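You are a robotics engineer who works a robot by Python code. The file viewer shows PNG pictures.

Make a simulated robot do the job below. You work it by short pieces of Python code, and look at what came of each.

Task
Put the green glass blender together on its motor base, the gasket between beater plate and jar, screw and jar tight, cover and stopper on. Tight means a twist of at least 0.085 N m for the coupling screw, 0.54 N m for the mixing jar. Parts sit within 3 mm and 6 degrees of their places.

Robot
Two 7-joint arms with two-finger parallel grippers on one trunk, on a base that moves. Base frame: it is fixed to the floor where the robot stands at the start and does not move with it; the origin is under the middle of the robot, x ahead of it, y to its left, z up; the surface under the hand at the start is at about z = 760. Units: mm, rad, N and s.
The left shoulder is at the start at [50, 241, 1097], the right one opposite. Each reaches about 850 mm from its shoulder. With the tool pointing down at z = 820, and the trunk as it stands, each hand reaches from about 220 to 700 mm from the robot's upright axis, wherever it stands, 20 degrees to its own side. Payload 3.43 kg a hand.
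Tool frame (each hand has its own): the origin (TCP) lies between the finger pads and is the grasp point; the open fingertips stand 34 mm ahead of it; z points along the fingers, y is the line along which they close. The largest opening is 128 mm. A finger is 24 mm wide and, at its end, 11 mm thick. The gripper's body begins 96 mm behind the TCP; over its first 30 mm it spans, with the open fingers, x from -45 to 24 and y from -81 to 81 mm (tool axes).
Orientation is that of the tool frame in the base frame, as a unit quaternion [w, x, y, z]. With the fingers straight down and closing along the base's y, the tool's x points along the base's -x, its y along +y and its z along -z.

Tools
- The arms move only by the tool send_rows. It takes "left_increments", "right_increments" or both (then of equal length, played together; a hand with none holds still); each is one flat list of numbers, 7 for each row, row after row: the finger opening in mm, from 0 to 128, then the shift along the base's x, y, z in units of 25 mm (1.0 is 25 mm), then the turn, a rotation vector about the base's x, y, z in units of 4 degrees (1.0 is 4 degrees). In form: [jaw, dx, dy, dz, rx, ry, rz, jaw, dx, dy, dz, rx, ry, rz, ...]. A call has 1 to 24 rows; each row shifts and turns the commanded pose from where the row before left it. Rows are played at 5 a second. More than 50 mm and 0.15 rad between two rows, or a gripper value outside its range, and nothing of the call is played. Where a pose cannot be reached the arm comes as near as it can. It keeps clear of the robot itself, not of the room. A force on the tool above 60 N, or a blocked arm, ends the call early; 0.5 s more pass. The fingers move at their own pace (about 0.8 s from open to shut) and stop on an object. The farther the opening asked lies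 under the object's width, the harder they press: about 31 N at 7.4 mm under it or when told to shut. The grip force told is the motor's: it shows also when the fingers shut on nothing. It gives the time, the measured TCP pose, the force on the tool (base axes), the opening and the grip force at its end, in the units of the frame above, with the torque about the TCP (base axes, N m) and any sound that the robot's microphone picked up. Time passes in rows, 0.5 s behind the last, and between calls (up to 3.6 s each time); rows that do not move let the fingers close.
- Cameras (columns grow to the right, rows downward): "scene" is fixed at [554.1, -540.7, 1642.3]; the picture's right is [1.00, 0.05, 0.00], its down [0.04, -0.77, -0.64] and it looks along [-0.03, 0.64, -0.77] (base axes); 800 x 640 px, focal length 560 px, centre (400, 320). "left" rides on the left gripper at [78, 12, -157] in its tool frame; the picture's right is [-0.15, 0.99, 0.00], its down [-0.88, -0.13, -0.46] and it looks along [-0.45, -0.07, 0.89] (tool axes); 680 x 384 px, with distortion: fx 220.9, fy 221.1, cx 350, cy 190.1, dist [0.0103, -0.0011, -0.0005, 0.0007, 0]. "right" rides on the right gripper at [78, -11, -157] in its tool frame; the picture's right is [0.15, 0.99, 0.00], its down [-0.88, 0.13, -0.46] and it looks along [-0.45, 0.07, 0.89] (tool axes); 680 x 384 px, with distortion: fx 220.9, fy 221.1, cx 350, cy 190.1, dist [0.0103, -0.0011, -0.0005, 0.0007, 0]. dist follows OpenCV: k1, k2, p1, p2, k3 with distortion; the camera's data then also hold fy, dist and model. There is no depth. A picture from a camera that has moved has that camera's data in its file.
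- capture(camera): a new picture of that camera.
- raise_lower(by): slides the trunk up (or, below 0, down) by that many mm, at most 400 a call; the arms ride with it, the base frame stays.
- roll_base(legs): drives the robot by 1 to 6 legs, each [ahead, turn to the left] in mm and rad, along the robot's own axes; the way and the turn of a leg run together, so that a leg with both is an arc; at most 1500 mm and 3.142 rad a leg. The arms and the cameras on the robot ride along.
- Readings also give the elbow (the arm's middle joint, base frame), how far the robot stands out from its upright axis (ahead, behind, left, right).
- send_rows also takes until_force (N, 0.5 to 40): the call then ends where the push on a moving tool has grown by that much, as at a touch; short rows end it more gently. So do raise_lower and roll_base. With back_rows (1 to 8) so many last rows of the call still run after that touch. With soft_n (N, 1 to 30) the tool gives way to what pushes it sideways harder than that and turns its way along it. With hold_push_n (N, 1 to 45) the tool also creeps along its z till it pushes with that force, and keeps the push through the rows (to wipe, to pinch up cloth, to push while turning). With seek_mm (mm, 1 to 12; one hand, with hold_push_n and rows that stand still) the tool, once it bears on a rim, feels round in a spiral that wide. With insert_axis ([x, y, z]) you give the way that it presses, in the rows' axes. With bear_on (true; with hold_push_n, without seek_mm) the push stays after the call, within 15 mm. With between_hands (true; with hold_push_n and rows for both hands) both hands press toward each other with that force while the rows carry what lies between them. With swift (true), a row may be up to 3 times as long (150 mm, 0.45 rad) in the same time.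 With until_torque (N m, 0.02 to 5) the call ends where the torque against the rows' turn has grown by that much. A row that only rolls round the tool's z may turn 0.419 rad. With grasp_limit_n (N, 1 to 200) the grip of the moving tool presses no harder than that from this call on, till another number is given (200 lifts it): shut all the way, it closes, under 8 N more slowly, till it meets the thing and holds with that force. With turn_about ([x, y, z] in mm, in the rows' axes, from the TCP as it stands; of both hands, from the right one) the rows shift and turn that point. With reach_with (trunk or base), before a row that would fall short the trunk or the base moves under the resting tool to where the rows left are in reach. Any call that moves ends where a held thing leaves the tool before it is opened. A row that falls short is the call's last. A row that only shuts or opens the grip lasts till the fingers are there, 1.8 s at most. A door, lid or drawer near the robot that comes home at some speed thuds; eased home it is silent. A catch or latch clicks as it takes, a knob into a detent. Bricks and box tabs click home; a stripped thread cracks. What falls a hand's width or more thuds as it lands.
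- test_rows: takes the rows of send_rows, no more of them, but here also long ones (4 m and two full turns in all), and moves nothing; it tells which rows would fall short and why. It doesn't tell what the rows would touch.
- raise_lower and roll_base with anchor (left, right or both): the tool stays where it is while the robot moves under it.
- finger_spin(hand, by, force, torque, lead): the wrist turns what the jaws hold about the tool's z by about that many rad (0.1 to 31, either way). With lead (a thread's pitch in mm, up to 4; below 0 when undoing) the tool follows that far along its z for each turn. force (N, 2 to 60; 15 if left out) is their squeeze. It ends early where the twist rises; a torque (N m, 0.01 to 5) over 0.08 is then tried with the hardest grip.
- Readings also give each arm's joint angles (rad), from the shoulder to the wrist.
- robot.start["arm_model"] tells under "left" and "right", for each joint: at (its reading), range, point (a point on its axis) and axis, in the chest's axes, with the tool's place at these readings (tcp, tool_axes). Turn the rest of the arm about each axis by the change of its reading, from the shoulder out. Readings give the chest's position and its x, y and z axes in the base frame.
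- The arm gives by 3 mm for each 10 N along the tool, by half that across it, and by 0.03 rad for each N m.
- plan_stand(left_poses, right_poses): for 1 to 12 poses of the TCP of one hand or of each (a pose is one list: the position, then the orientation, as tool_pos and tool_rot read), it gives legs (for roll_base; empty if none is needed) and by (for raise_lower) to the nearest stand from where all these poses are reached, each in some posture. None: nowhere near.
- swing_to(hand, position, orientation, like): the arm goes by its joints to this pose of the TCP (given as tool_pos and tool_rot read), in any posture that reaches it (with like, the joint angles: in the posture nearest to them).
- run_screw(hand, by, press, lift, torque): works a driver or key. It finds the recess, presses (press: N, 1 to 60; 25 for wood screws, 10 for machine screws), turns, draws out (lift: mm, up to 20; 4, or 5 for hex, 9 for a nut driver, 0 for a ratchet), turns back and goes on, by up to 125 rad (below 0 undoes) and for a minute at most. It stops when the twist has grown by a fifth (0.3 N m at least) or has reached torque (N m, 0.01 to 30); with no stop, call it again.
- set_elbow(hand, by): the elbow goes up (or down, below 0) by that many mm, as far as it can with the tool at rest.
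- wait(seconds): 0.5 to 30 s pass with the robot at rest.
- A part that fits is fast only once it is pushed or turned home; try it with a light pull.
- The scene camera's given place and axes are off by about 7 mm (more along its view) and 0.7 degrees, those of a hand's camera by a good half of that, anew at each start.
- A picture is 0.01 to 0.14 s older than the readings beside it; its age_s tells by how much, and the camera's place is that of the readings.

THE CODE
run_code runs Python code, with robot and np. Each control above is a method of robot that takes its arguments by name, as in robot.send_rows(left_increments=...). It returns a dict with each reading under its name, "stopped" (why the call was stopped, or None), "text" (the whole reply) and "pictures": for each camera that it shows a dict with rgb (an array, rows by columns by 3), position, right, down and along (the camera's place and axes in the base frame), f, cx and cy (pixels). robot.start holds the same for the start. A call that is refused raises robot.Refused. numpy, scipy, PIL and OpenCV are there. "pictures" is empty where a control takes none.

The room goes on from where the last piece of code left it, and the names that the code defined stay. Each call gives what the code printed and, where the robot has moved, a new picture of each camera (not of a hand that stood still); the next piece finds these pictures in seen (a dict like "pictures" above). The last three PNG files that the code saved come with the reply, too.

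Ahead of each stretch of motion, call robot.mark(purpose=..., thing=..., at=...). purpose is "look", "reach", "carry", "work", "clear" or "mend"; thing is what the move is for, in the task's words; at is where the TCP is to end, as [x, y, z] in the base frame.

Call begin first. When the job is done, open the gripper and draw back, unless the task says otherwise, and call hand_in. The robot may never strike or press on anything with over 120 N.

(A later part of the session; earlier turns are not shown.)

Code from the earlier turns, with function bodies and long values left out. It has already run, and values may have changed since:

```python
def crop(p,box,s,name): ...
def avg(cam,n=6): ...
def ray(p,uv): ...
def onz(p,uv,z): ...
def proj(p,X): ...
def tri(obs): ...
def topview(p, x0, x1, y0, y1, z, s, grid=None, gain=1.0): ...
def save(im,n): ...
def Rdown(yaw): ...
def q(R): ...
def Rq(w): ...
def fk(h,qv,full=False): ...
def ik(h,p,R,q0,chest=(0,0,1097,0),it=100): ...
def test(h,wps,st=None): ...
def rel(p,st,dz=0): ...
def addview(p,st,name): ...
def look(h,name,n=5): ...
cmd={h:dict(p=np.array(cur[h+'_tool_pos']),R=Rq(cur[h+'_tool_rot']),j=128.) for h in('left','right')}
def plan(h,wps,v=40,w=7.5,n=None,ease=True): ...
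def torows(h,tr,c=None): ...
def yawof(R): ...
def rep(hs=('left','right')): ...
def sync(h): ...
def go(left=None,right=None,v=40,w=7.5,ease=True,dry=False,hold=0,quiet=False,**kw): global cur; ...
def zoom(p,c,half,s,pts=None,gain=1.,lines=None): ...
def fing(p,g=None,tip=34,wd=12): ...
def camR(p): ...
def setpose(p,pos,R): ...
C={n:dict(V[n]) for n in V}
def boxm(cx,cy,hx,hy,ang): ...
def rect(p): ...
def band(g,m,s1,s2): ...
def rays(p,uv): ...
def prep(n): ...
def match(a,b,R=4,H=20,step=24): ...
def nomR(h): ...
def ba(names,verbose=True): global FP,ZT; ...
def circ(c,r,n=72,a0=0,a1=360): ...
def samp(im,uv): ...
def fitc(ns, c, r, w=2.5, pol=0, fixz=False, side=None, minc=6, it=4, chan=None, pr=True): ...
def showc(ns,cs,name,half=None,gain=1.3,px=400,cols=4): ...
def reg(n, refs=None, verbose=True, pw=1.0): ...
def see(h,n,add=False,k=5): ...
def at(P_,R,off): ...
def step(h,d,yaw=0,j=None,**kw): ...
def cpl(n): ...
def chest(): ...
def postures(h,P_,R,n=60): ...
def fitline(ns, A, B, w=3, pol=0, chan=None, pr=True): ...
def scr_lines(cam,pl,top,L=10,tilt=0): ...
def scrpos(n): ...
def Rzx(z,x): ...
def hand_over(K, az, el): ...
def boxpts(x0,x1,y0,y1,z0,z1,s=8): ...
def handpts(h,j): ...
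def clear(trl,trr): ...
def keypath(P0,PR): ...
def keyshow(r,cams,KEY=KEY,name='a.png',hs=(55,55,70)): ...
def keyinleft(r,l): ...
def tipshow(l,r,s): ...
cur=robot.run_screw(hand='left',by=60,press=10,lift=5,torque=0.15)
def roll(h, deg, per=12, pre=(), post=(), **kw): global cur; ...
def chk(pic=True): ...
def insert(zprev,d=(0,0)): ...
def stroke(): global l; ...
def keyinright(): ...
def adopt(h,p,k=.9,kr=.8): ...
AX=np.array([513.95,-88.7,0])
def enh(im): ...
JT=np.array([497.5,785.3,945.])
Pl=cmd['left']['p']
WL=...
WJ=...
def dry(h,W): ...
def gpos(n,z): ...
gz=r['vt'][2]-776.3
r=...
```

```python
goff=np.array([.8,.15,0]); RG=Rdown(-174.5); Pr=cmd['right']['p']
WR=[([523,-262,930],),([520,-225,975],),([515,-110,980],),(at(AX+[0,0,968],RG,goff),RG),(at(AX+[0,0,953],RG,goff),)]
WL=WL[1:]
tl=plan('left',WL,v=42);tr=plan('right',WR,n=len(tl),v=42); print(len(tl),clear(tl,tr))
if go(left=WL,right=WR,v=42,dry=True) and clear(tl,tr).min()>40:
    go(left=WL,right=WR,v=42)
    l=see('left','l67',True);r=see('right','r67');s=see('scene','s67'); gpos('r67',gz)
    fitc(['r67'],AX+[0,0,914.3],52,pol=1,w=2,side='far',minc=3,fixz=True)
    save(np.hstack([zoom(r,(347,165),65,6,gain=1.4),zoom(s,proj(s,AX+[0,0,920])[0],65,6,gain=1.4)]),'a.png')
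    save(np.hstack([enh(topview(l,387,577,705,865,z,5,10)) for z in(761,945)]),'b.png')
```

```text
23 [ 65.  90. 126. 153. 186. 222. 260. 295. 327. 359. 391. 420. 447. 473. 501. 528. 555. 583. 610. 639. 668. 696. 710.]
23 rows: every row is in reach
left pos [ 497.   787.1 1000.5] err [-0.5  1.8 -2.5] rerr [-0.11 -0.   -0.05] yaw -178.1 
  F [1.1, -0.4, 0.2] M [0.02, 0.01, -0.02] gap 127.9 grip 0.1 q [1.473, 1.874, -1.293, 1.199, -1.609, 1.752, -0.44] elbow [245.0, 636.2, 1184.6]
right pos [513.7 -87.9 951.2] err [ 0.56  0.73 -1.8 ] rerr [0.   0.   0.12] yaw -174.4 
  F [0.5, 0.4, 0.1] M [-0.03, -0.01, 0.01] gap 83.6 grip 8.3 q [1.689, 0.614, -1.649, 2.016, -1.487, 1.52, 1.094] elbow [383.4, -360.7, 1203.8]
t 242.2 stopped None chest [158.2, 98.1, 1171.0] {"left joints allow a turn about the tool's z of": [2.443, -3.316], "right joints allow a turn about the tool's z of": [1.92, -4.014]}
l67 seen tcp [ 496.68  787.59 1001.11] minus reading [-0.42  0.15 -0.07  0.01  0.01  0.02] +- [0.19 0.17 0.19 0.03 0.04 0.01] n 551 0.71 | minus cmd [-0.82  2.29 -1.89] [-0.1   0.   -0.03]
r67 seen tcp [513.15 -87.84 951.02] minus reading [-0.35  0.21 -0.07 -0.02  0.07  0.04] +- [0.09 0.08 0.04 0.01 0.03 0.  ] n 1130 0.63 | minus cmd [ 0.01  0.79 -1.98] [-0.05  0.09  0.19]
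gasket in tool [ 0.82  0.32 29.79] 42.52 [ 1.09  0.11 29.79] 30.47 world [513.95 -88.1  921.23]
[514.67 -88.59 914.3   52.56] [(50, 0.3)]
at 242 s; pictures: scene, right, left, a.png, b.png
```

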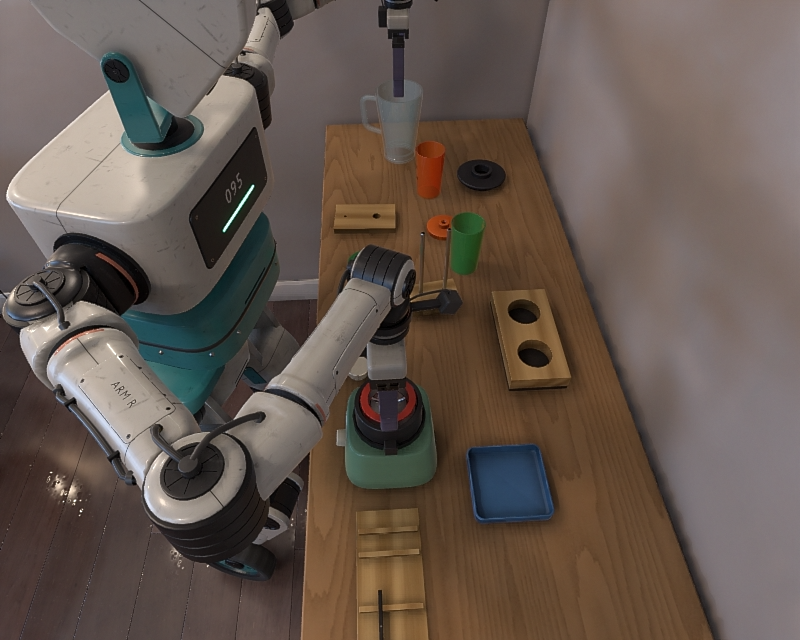

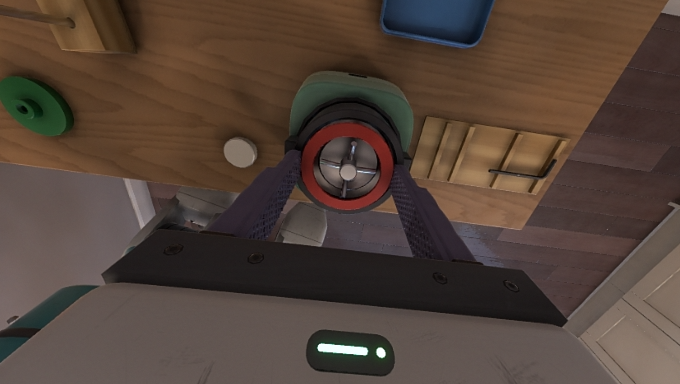

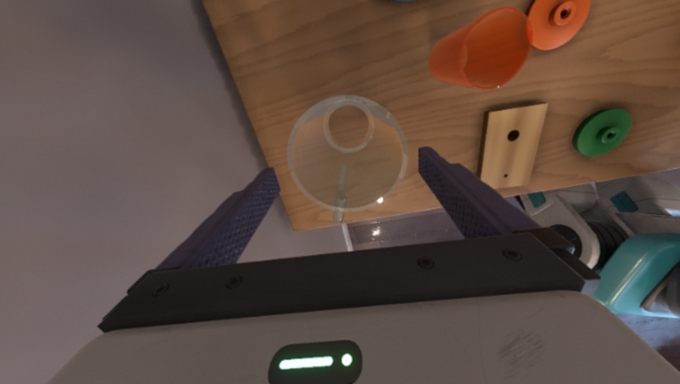

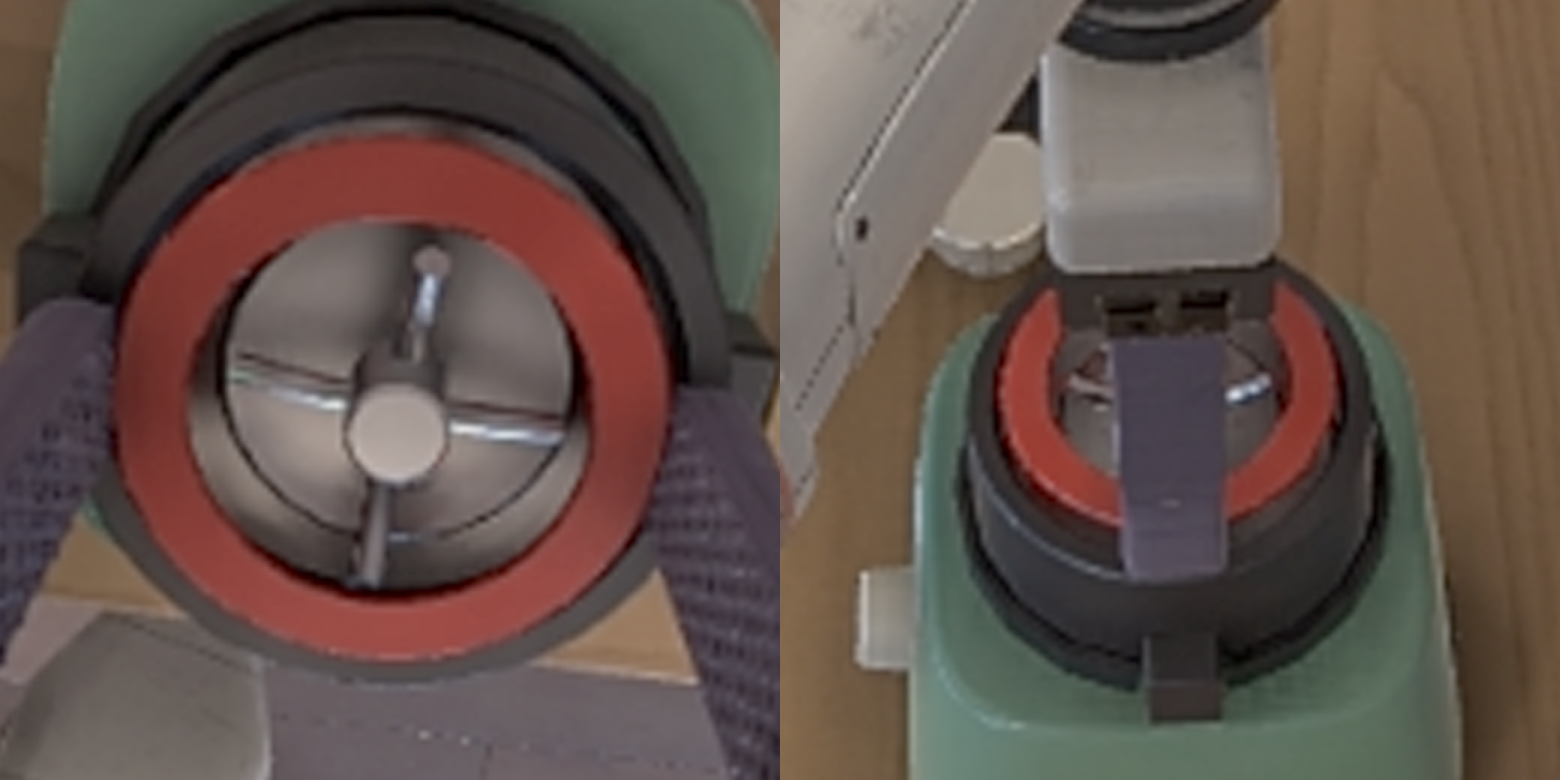

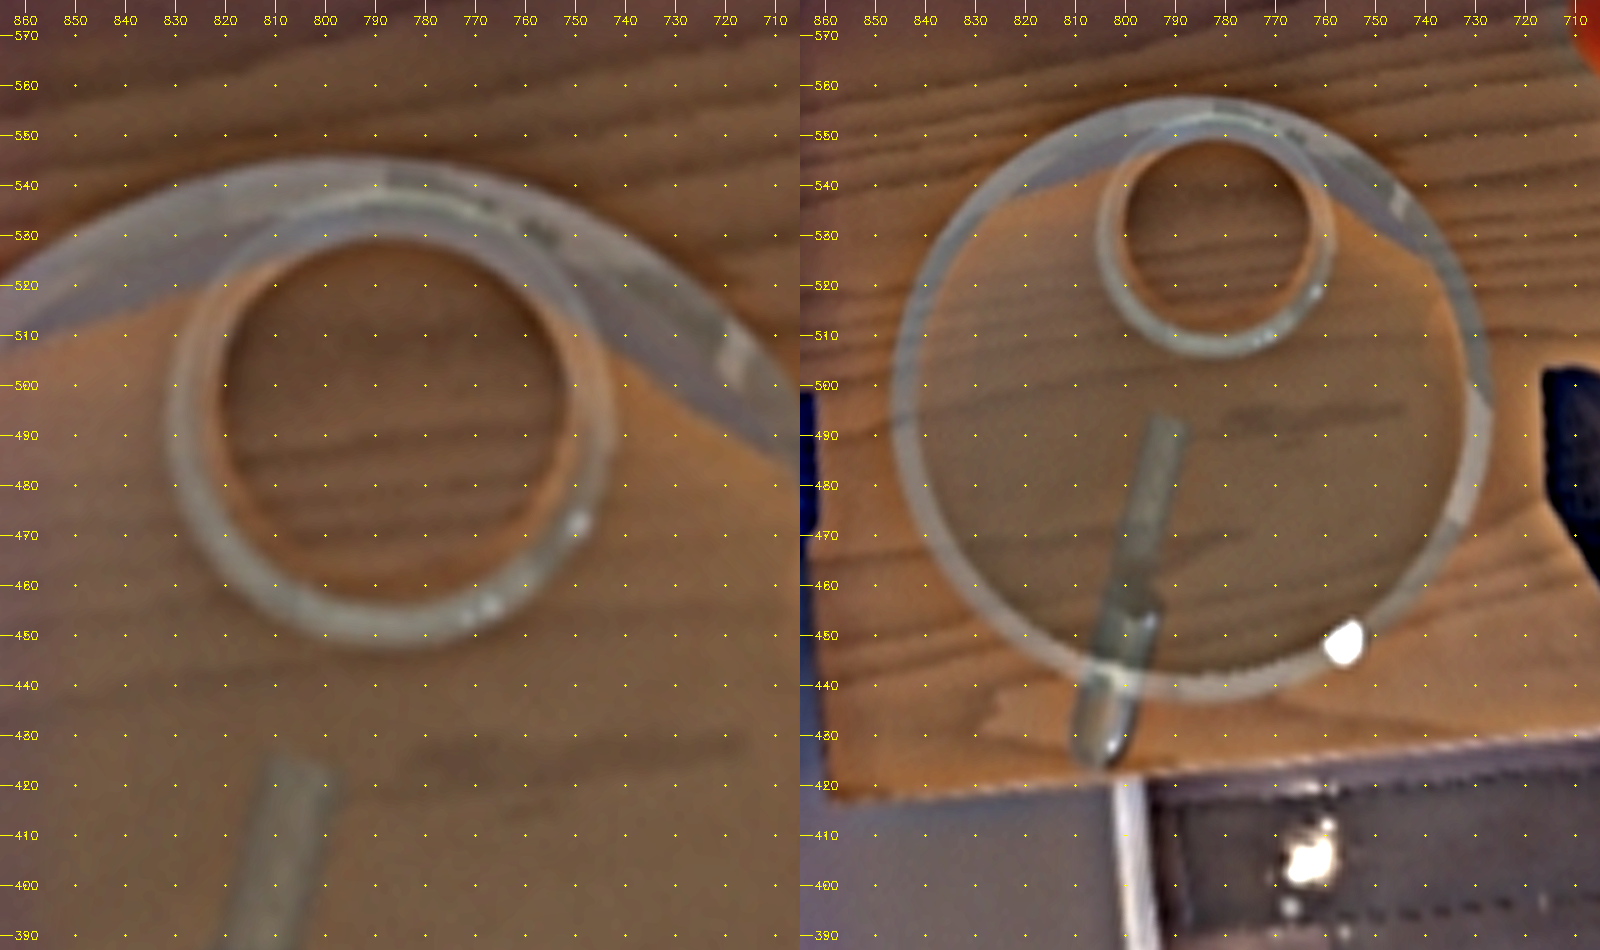

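```python
fitc(['r67'],AX+[0,0,926.3],7.5,pol=-1,w=1.5,fixz=True); fitc(['r67'],AX+[0,0,902],28.5,pol=-1,w=2,fixz=True)
fitc(['r67','s67'],[514,-88.1,921.2],42,pol=-1,chan=[1,-1.4,0],w=2,side='far'); fitc(['r67','s67'],[514,-88.1,921.2],30.4,pol=1,chan=[1,-1.4,0],w=2)
showc(['r67','s67'],[[514.05,-88.1,921.2,42],[514.05,-88.1,921.2,30.4]],'a.png',px=750)
step('right',[0,-.4,-2.0],hold=2)
r=see('right','r68'); gpos('r68',gz)
```

```text
[514.66 -88.91 926.3    7.41] [(72, 0.33)]
[513.12 -89.14 902.    28.19] [(68, 0.12)]
[512.87 -88.15 918.23  43.36] [(50, 0.41), (26, 0.44)]
[514.15 -87.88 921.22  30.46] [(72, 0.23), (42, 0.16)]
right pos [514.  -89.1 950.4] err [ 0.86 -0.07 -0.6 ] rerr [ 0.01 -0.11  0.12] yaw -174.4 
  F [0.2, 0.0, -0.2] M [0.03, 0.0, 0.03] gap 83.6 grip 7.9 q [1.686, 0.616, -1.651, 2.014, -1.491, 1.518, 1.091] elbow [384.2, -360.9, 1199.0]
t 242.9 stopped None chest [158.2, 98.1, 1171.0] {'left_mean force': [-0.02, -0.18, -0.12], 'right_mean force': [-0.12, -0.02, -0.32], "right joints allow a turn about the tool's z of": [1.92, -4.014]}
r68 seen tcp [513.9  -88.52 949.45] minus reading [ 0.41  0.77 -0.65 -0.03  0.08  0.05] +- [0.09 0.08 0.04 0.01 0.03 0.  ] n 1137 0.64 | minus cmd [ 0.76  0.51 -1.55] [-0.    0.06  0.2 ]
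gasket in tool [-0.47  0.46 29.8 ] 42.65 [ 0.87  0.15 29.79] 30.39 world [513.45 -89.03 919.65]
at 243 s; pictures: scene, a.png
```

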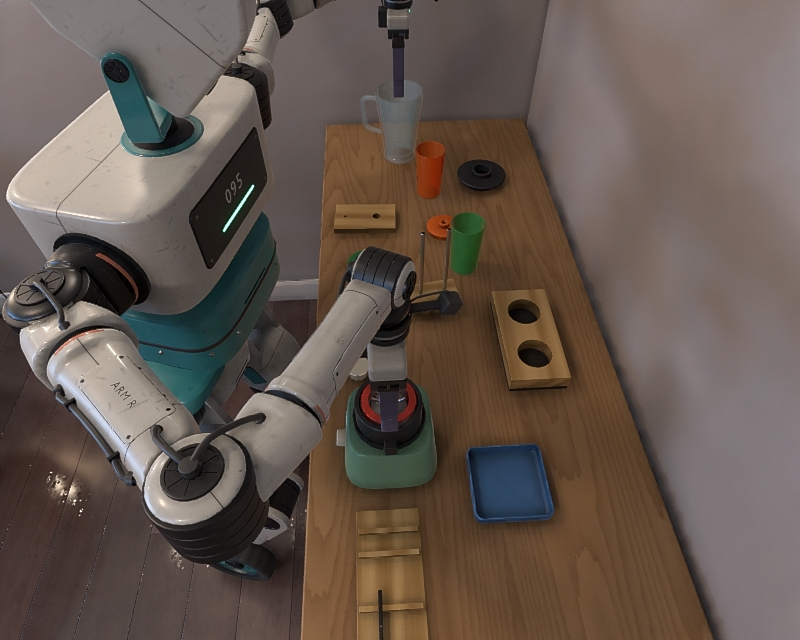

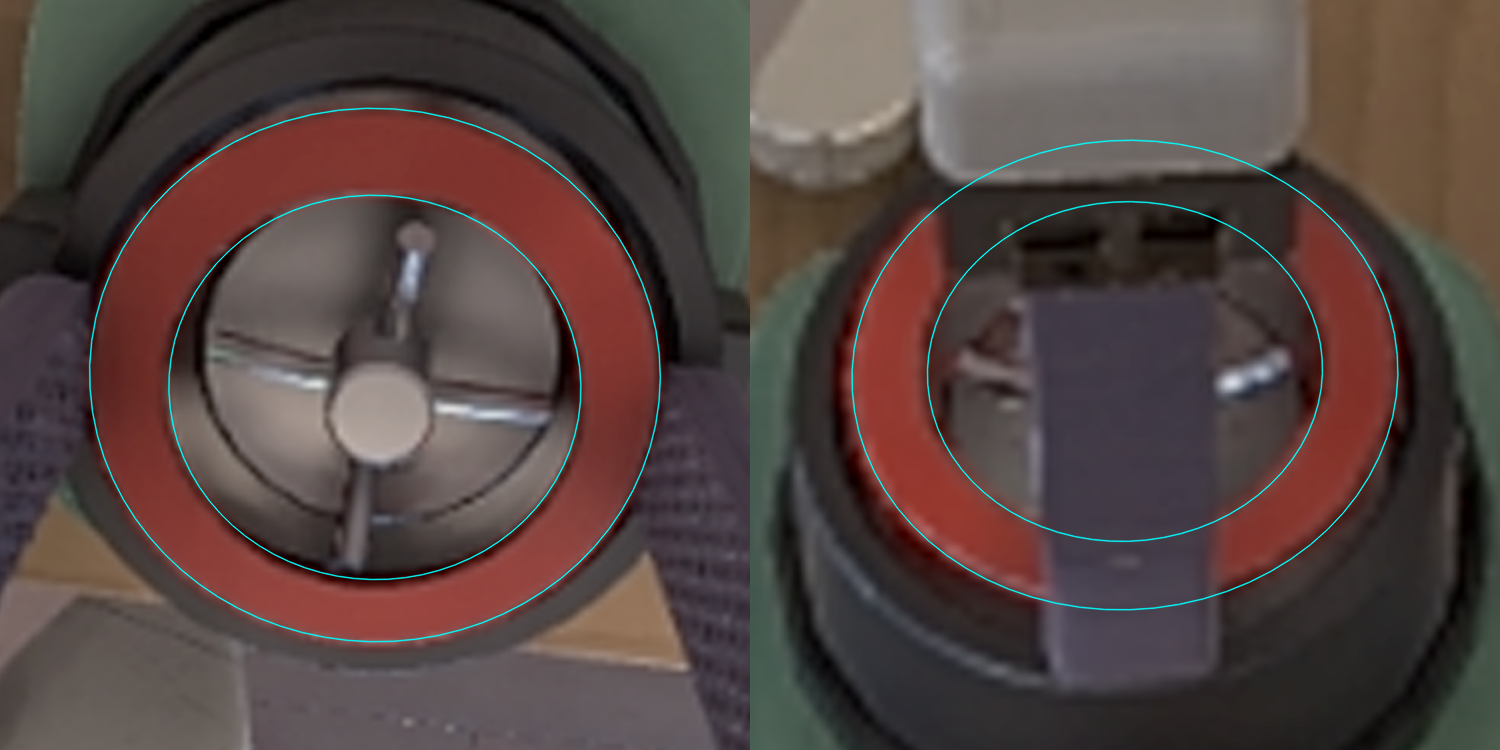

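```python
step('right',[-.8,-.15,-.6],hold=2,quiet=True)
r=see('right','r69'); d=r['vt']+r['vr'].apply([.85,.15,gz])-AX; print(d)
if np.hypot(*d[:2])<.8:
    robot.mark(purpose='clear',thing='gasket',at=[513,-89,949])
    step('right',[0,0,0],j=96,hold=1)
    r=see('right','r70');s=see('scene','s70')
    g=fitc(['r70','s70'],AX+[0,0,900.2],30.4,pol=1,chan=[1,-1.4,0],w=2)
    showc(['r70','s70'],[[*AX[:2],900.2,42],[*AX[:2],900.2,30.4]],'a.png',px=750)
```

```text
r69 seen tcp [512.96 -89.55 949.43] minus reading [ 0.88  0.54 -0.36 -0.03  0.13  0.01] +- [0.09 0.08 0.04 0.01 0.03 0.  ] n 1132 0.64 | minus cmd [ 0.62 -0.38 -0.97] [-0.    0.03  0.17]
[ -0.15  -0.92 919.63]
at 244 s; pictures: scene
```

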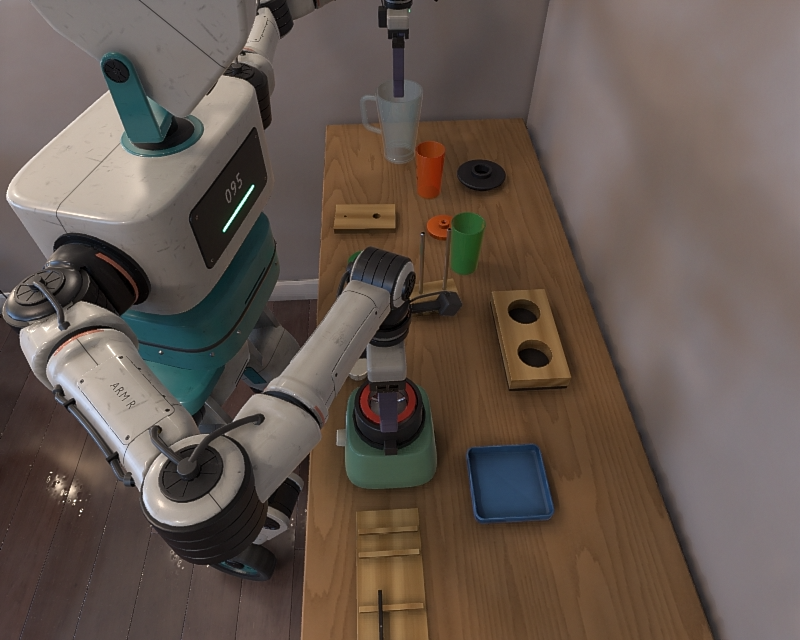

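```python
step('right',[0.05,.55,0],hold=2,quiet=True)
r=see('right','r69'); d=r['vt']+r['vr'].apply([.85,.15,gz])-AX; print(d)
if np.hypot(*d[:2])<1:
    robot.mark(purpose='clear',thing='gasket',at=[513,-89,949])
    step('right',[0,0,0],j=96,hold=1)
    r=see('right','r70');s=see('scene','s70')
    g=fitc(['r70','s70'],AX+[0,0,900.2],30.4,pol=1,chan=[1,-1.4,0],w=2)
    showc(['r70','s70'],[[*AX[:2],900.2,42],[*AX[:2],900.2,30.4]],'a.png',px=750)
```

```text
r69 seen tcp [512.85 -88.52 950.42] minus reading [-0.5   0.1   0.21 -0.04  0.13 -0.02] +- [0.09 0.08 0.04 0.01 0.03 0.  ] n 1131 0.62 | minus cmd [0.46 0.1  0.02] [-0.01  0.05  0.18]
[ -0.26   0.1  920.62]
right pos [513.6 -88.5 948.9] err [ 1.21  0.13 -1.5 ] rerr [ 0.01 -0.11  0.12] yaw -174.4 
  F [-0.9, 0.3, -0.1] M [-0.01, 0.0, 0.01] gap 96.6 grip 0.1 q [1.688, 0.616, -1.649, 2.014, -1.489, 1.52, 1.093] elbow [385.0, -360.7, 1199.6]
t 245.3 stopped None chest [158.2, 98.1, 1171.0] {'left_mean force': [0.05, 0.14, 0.08], 'right_mean force': [0.0, 0.03, -0.11], "right joints allow a turn about the tool's z of": [1.92, -4.014]}
r70 seen tcp [513.78 -88.45 950.37] minus reading [0.   1.01 1.16 0.03 0.13 0.03] +- [0.09 0.08 0.04 0.01 0.03 0.  ] n 1099 0.67 | minus cmd [ 1.39  0.18 -0.03] [-0.01  0.04  0.19]
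[514.45 -88.16 900.93  30.48] [(66, 0.3), (51, 0.43)]
at 245 s; pictures: scene, right, a.png
```

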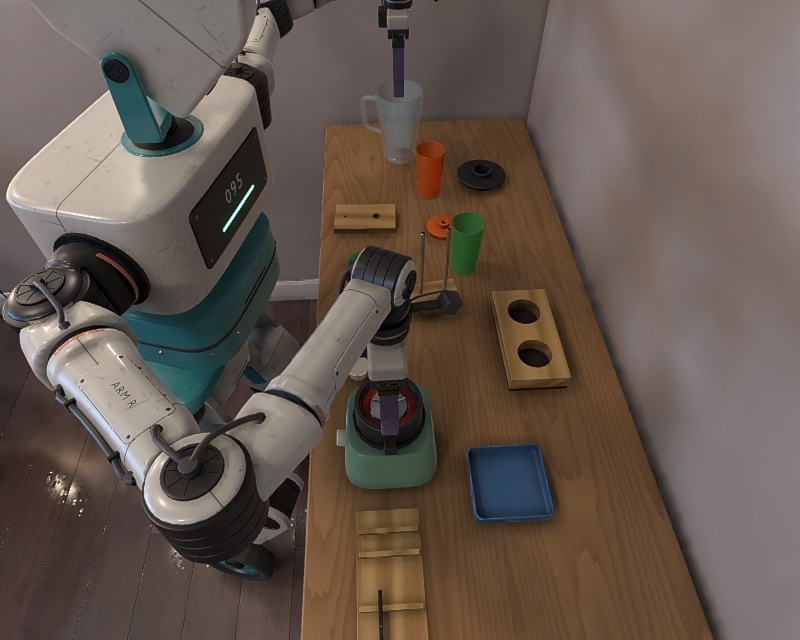

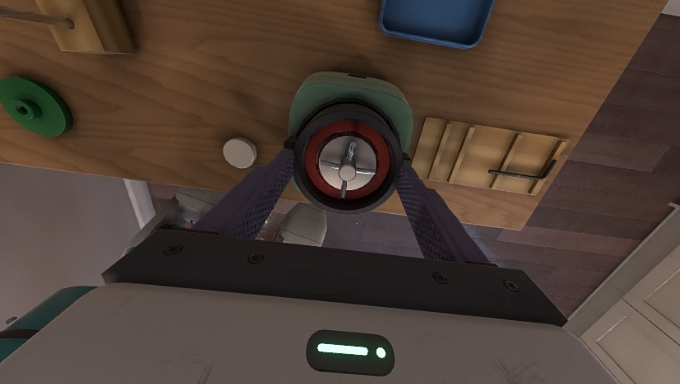

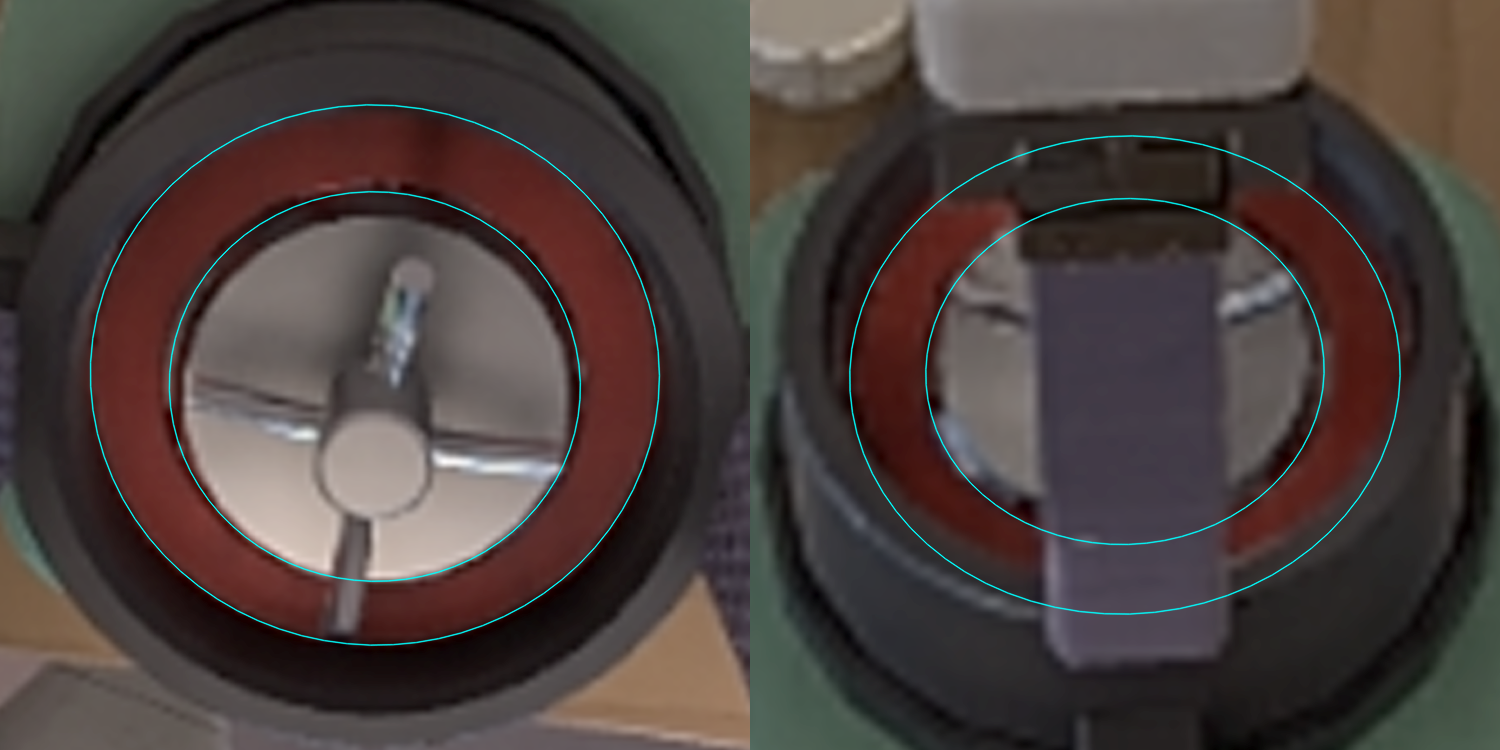

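```python
ns=['s0','r0','r1','r5','l8','l19','l63','r67','l50','l48']
stp=fitc(ns,[445.3,66,785.3],22.3,pol=-1,side='far',w=2)
stb=fitc(['s0','l50','l48','r67','r5','l8','l63','l16'],[445.3,66,774],22.3,pol=1,chan=[1,0,-1.3],side='near',w=3,minc=2)
ns=['s0','r1','l1','r0']
cvo=fitc(ns,[712,688,777],60,pol=1,side='far',w=4)
cvi=fitc(['s0','r1','l1'],[712,688,789],17,pol=1,side='far',w=3,minc=1)
cvn=fitc(['s0','r1','l1'],[712,688,789],24,pol=-1,side='near',w=3,minc=1)
jr=fitc(['l67','s0'],[497.3,786.5,945],59.5,pol=-1,chan=[-1,0,1.3],w=3,minc=2)
ji=fitc(['l67'],jr[:3],54.5,pol=1,chan=[-1,0,1.3],w=3,minc=2,fixz=True,side='far')
jb=fitc(['l67'],[497.3,786.5,760.8],34,pol=1,w=3,minc=2,fixz=True,side='far')
save(np.vstack([showc(['s0','l50','r67','r5'],[stp,stb],None),showc(['s0','r1','l1','r0'],[cvo,cvi,cvn],None,gain=2.2),showc(['s0','l67','l0','l1'],[jr,ji,np.r_[jr[:2],760.8,41]],None)]),'a.png')
```

```text
[445.21  66.14 784.38  22.72] [(37, 0.21), (39, 0.14), (72, 0.14), (40, 0.11), (39, 0.16), (38, 0.14), (39, 0.17), (39, 0.2), (39, 0.18), (39, 0.15)]
[445.08  66.54 770.44  22.39] [(35, 0.27), (33, 0.39), (33, 0.22), (33, 0.25), (32, 0.28), (33, 0.17), (33, 0.33), (33, 0.22)]
[713.12 686.6  776.55  62.62] [(38, 0.11), (38, 0.11), (40, 0.17), (31, 0.17)]
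[711.59 686.15 790.96  19.42] [(36, 0.21), (36, 0.42), (37, 0.31)]
[711.74 685.31 790.72  26.67] [(36, 0.24), (36, 0.09), (34, 0.1)]
[496.82 786.73 944.6   60.5 ] [(72, 0.22), (26, 0.57)]
[496.93 786.87 944.6   55.27] [(55, 0.17)]
[497.49 786.68 760.8   34.92] [(40, 0.15)]
at 245 s; pictures: a.png
```

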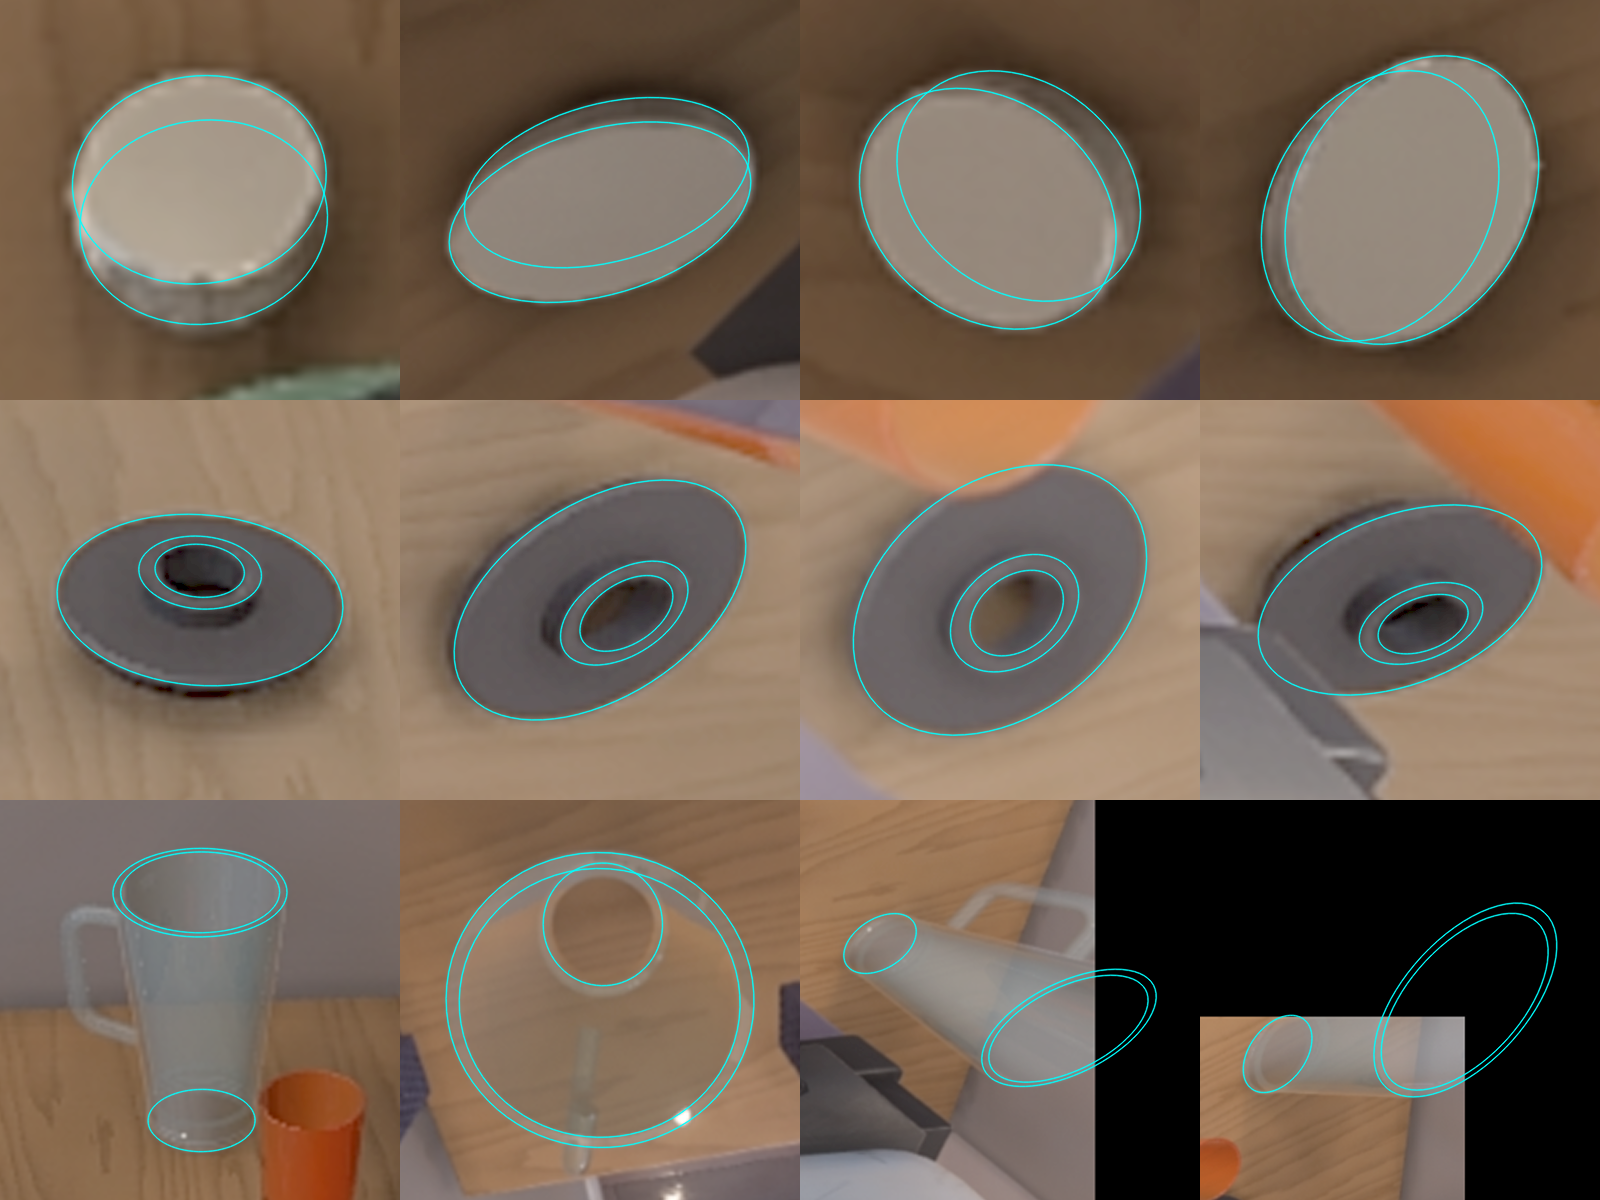

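```python
ST=np.array([445.2,66.2,784.6]); JT=np.array([497.0,786.8,944.7])
adopt('left',C['l67'],.5); adopt('right',C['r70'],.6); Pr=cmd['right']['p']
WR=[(Pr+[0,0,28],),([495,-40,990],None,80),([455,55,950],None,64),(ST+[0,0,90],),(ST+[0,0,50],None,62)]
WL=[(JT+[0,0,40],)]
if go(left=WL,right=WR,dry=True):
    robot.mark(purpose='reach',thing='stopper',at=[445,66,808])
    go(left=WL,right=WR,v=34,grasp_limit_n=200,hold=1)
    l=see('left','l71');r=see('right','r71');s=see('scene','s71')
    jr=fitc(['l71','l67','s0'],JT,60.5,pol=-1,chan=[-1,0,1.3],w=2,minc=2); print(l['vr'].inv().apply(jr[:3]-l['vt']))
    fitc(['r71'],ST,22.5,pol=-1,side='far',w=2,fixz=True)
    save(np.hstack([topview(r,410,480,31,101,784.6,10,10),zoom(s,proj(s,AX+[0,0,905])[0],50,7,gain=1.5,lines=[proj(s,circ([*AX[:2],900.3],rr)) for rr in(30.3,42)])]),'a.png')
```

```text
10 rows: every row is in reach
left pos [498.4 784.  985.8] err [ 1.4 -2.8  1.1] rerr [ 0.08 -0.    0.09] yaw -177.9 
  F [-0.7, -0.2, 0.0] M [0.0, 0.01, -0.02] gap 127.9 grip 0.1 q [1.466, 1.885, -1.332, 1.225, -1.588, 1.712, -0.422] elbow [240.8, 633.3, 1183.5]
right pos [443.   65.8 832.4] err [-2.2 -0.4 -2.2] rerr [-0.22 -0.04  0.08] yaw -174.3 
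  F [-0.1, -0.6, 0.3] M [0.0, -0.02, -0.01] gap 61.4 grip 0.0 q [1.524, 0.106, -1.862, 1.977, -1.737, 1.323, 1.6] elbow [461.2, -221.4, 1145.6]
t 248.2 stopped None chest [158.6, 99.1, 1166.6] {"left joints allow a turn about the tool's z of": [2.443, -3.316], "right joints allow a turn about the tool's z of": [1.396, -4.538]}
l71 seen tcp [497.74 784.36 986.14] minus reading [-0.3  -0.02  0.2   0.07 -0.   -0.07] +- [0.15 0.14 0.15 0.02 0.03 0.01] n 633 0.77 | minus cmd [ 0.74 -2.44  1.44] [ 0.15 -0.01  0.07]
r71 seen tcp [442.73  66.52 832.68] minus reading [-0.31  0.33  0.48  0.04  0.07 -0.02] +- [0.11 0.12 0.19 0.04 0.07 0.02] n 455 0.74 | minus cmd [-2.47  0.32 -1.92] [-0.18 -0.04  0.01]
[496.89 786.74 944.88  60.42] [(72, 0.23), (72, 0.2), (22, 0.35)]
[-0.78 -2.36 41.27]
[445.25  65.62 784.6   22.36] [(43, 0.1)]
at 248 s; pictures: scene, right, left, a.png
```

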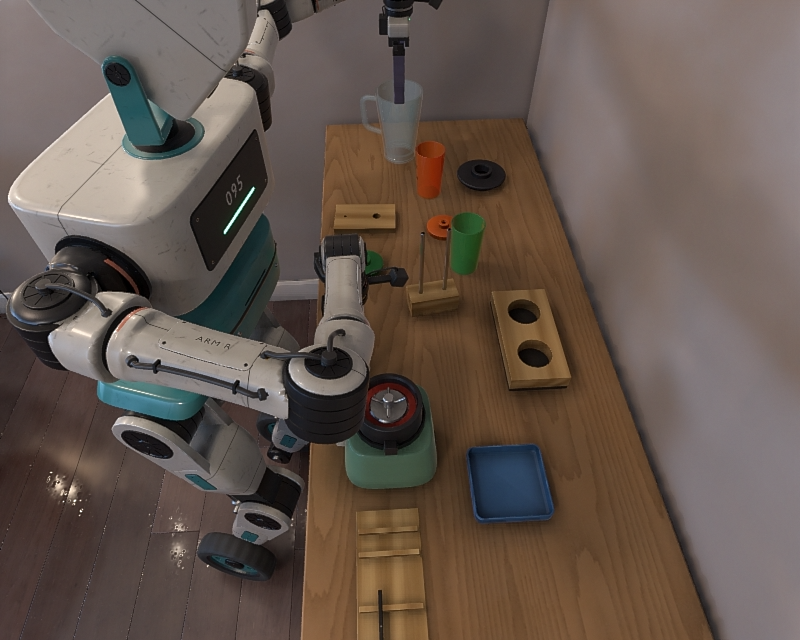

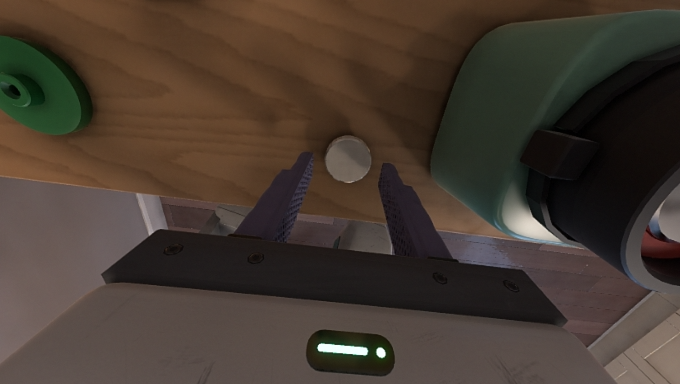

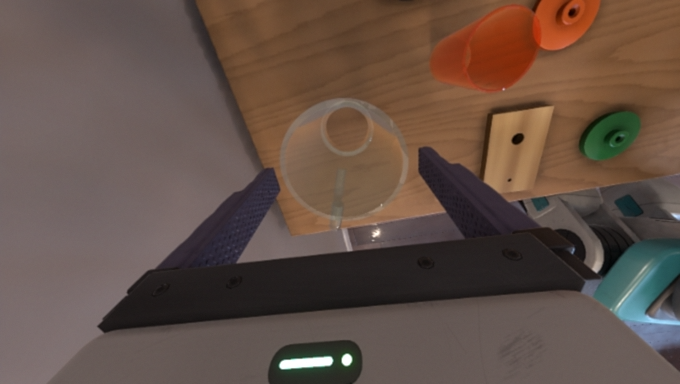

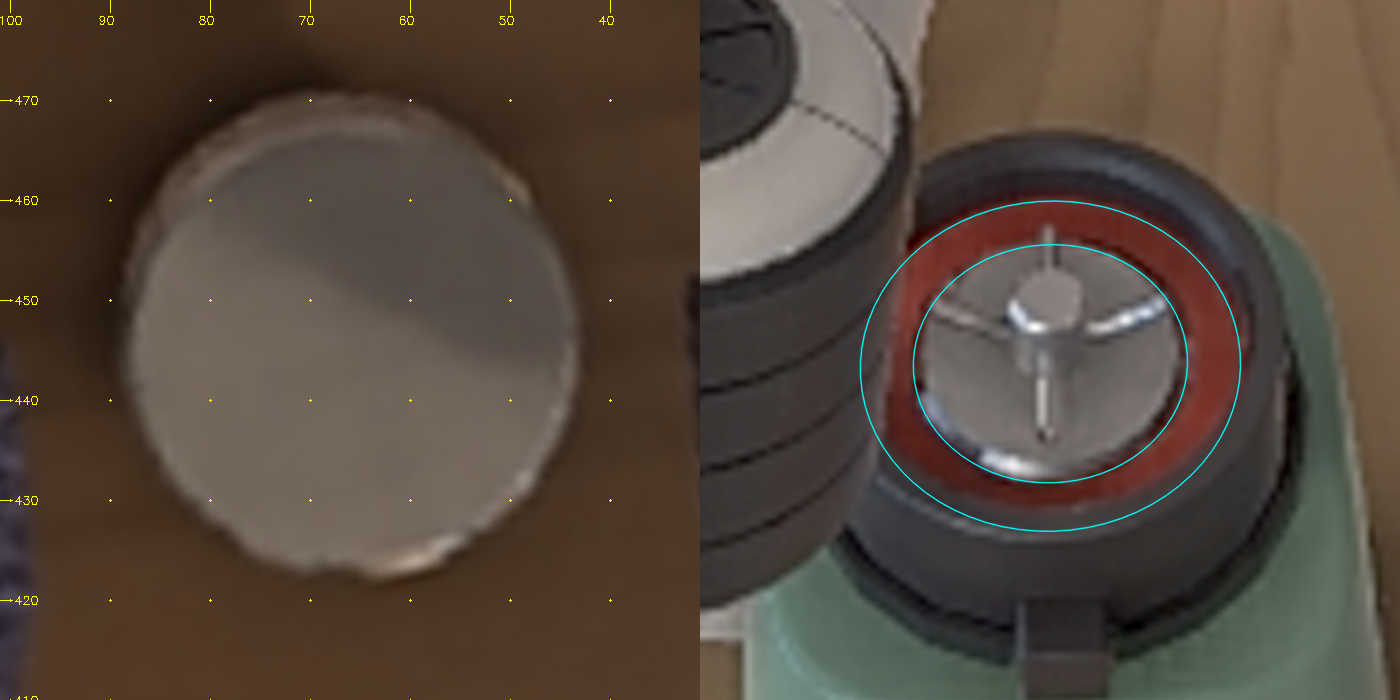

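```python
adopt('left',l,.75); adopt('right',r,.65)
go(left=[(JT+[0,0,38],),(JT+[0,0,3],)],right=[(ST+[0,-.2,40],),(ST+[0,-.2,23.5],None,56)],v=5,ease=False,until_force=5,hold=1)
l=see('left','l72');r=see('right','r72')
jr=fitc(['l72'],JT,60.5,pol=-1,chan=[-1,0,1.3],w=2,minc=2,fixz=True); print(l['vr'].inv().apply(jr[:3]-l['vt']),r['vr'].inv().apply(ST-r['vt']))
```

```text
left pos [498.  786.1 949.2] err [ 1.  -0.7  1.5] rerr [-0.04  0.01  0.04] yaw -177.9 
  F [0.0, 0.1, -0.1] M [-0.01, 0.02, -0.04] gap 127.9 grip 0.0 q [1.447, 1.892, -1.449, 1.229, -1.538, 1.588, -0.426] elbow [237.9, 634.3, 1179.5]
right pos [445.2  67.  808.3] err [0.  1.  0.2] rerr [ 0.51 -0.21 -0.05] yaw -174.4 
  F [-0.3, 0.1, -0.1] M [-0.01, -0.01, -0.02] gap 55.1 grip 0.1 q [1.477, 0.103, -1.904, 1.944, -1.792, 1.285, 1.588] elbow [458.5, -222.2, 1130.5]
t 250.5 stopped None chest [158.6, 99.2, 1166.6] {"left joints allow a turn about the tool's z of": [2.443, -3.316], "right joints allow a turn about the tool's z of": [1.745, -4.538]}
l72 seen tcp [497.89 786.51 949.55] minus reading [ 0.04  0.5  -0.19  0.03  0.01 -0.02] +- [0.14 0.16 0.18 0.03 0.04 0.01] n 447 0.78 | minus cmd [ 0.89 -0.29  1.85] [0.03 0.   0.02]
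r72 seen tcp [445.17  66.43 807.66] minus reading [-0.04 -0.18 -0.18  0.01  0.12 -0.02] +- [0.09 0.12 0.17 0.04 0.06 0.03] n 420 0.71 | minus cmd [-0.03  0.43 -0.44] [ 0.46 -0.07 -0.02]
[496.72 786.75 944.7   60.52] [(66, 0.27)]
[-1.16 -0.27  4.85] [-0.03  0.35 23.06]
at 251 s; pictures: scene, right, left
```

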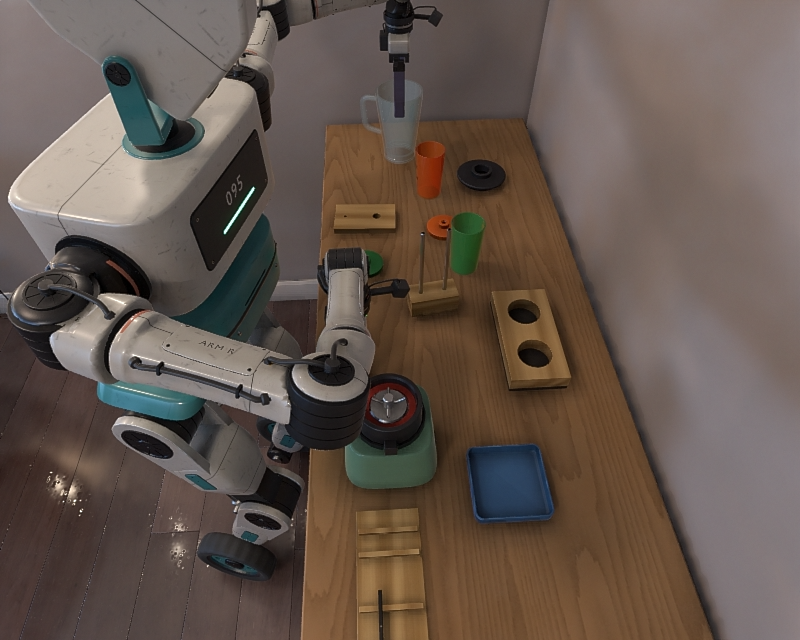

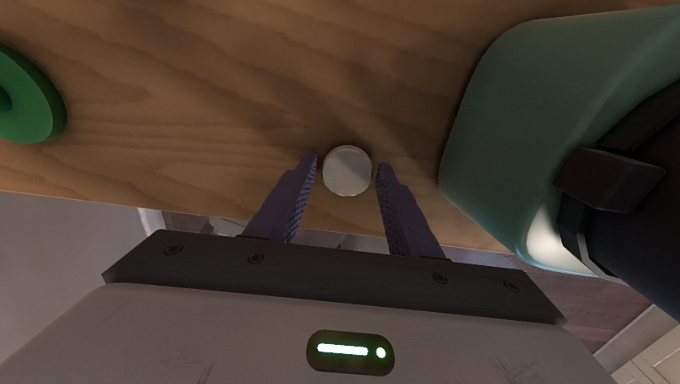

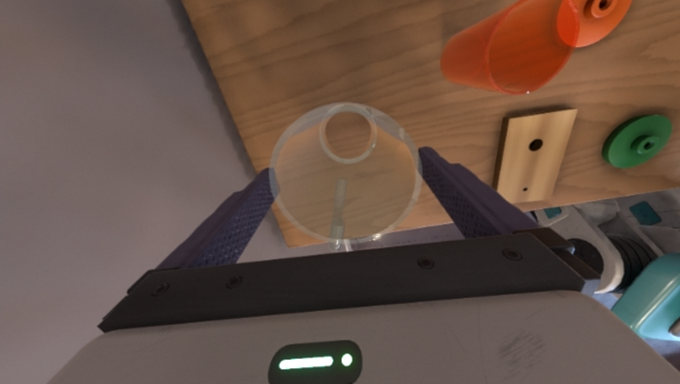

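```python
robot.mark(purpose='reach',thing='mixing jar',at=[497,787,948])
go(left=[(cmd['left']['p']+[-.9,0,-.5],None,126)],right=[(None,None,52)],quiet=True)
go(left=[(None,None,95)],right=[(None,None,25)])
l=see('left','l73');r=see('right','r73')
so=r['vr'].inv().apply([*ST[:2],760.8]-r['vt']); sR=r['vr']; print('stopper bottom in tool',so)
jz=l['vt'][2]-944.7
def jarpos(n):
    p=C[n]; a=fitc([n],p['vt']+p['vr'].apply([-.5,0,jz]),60.5,pol=0,w=2,minc=2,fixz=True,pr=False); b=fitc([n],p['vt']+p['vr'].apply([-.5,0,jz+184]),35,pol=0,w=3,minc=2,fixz=True,side='far',pr=False)
    print('rim in tool',p['vr'].inv().apply(a[:3]-p['vt']),a[3].round(2),'bottom',p['vr'].inv().apply(b[:3]-p['vt']),b[3].round(2))
jarpos('l73'); a=zoom(l,(347,172),85,4.5,gain=1.3)
if cur['left_finger_gap']>115 and cur['right_finger_gap']>40:
    robot.mark(purpose='carry',thing='mixing jar',at=[514,-89,1095])
    go(left=[(cmd['left']['p']+[0,0,25],)],right=[(cmd['right']['p']+[0,0,60],)],v=15)
    l=see('left','l74'); jarpos('l74'); save(np.hstack([enh(a),enh(zoom(l,(347,172),85,4.5,gain=1.3))]),'a.png')
```

```text
left pos [498.  786.8 947.6] err [1.9 0.  0.4] rerr [-0.04  0.01  0.04] yaw -177.9 
  F [0.7, 1.2, -0.1] M [0.03, 0.18, 0.02] gap 119.1 grip 31.0 q [1.447, 1.895, -1.452, 1.232, -1.536, 1.585, -0.426] elbow [238.5, 633.6, 1178.2]
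right pos [445.2  67.1 808.2] err [0.  1.1 0.1] rerr [ 0.51 -0.21 -0.05] yaw -174.4 
  F [0.2, 0.5, 0.2] M [-0.01, -0.02, -0.01] gap 44.7 grip 31.1 q [1.477, 0.103, -1.904, 1.944, -1.792, 1.285, 1.588] elbow [458.5, -222.2, 1130.5]
t 252.0 stopped None chest [158.6, 99.2, 1166.6] {'left_mean force': [0.26, 0.06, -0.05], 'right_mean force': [0.15, 0.08, -0.01], "left joints allow a turn about the tool's z of": [2.443, -3.316], "right joints allow a turn about the tool's z of": [1.745, -4.538]}
l73 seen tcp [496.95 786.58 948.64] minus reading [-0.21  0.43  0.13  0.06 -0.05 -0.  ] +- [0.14 0.16 0.18 0.03 0.04 0.01] n 439 0.78 | minus cmd [ 0.85 -0.22  1.44] [0.05 0.   0.01]
r73 seen tcp [445.2  66.5 807.7] minus reading [-0.01 -0.2  -0.1  -0.01  0.12 -0.01] +- [0.09 0.11 0.17 0.04 0.06 0.02] n 453 0.72 | minus cmd [ 0.   0.5 -0.4] [ 0.45 -0.08 -0.01]
stopper bottom in tool [-0.12  0.53 46.89]
rim in tool [-0.19 -0.11  3.94] 60.5 bottom [  0.13   0.31 187.94] 34.92
left pos [496.6 786.3 972.8] err [ 0.5 -0.5  0.6] rerr [-0.15 -0.11  0.04] yaw -177.9 
  F [-0.5, -0.8, -9.4] M [-0.04, -0.09, 0.02] gap 119.1 grip 31.4 q [1.438, 1.894, -1.353, 1.225, -1.564, 1.67, -0.429] elbow [237.7, 634.3, 1180.3]
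right pos [446.4  65.2 869.5] err [ 1.2 -0.8  1.4] rerr [ 0.37  0.36 -0.05] yaw -174.4 
  F [0.0, -0.7, 0.5] M [0.0, -0.01, 0.05] gap 44.7 grip 31.0 q [1.602, 0.127, -1.794, 2.004, -1.632, 1.354, 1.58] elbow [459.8, -230.3, 1165.6]
t 254.1 stopped None chest [158.4, 99.2, 1164.0] {"left joints allow a turn about the tool's z of": [2.443, -3.316], "right joints allow a turn about the tool's z of": [1.396, -4.538]}
l74 seen tcp [496.46 787.13 972.71] minus reading [ 0.66  0.04  0.03  0.04  0.   -0.01] +- [0.14 0.14 0.16 0.03 0.03 0.01] n 568 0.74 | minus cmd [0.36 0.33 0.51] [-0.07 -0.1  -0.  ]
rim in tool [-0.23 -0.11  3.94] 60.5 bottom [  0.02   0.35 187.95] 34.95
at 254 s; pictures: scene, right, left, a.png
```

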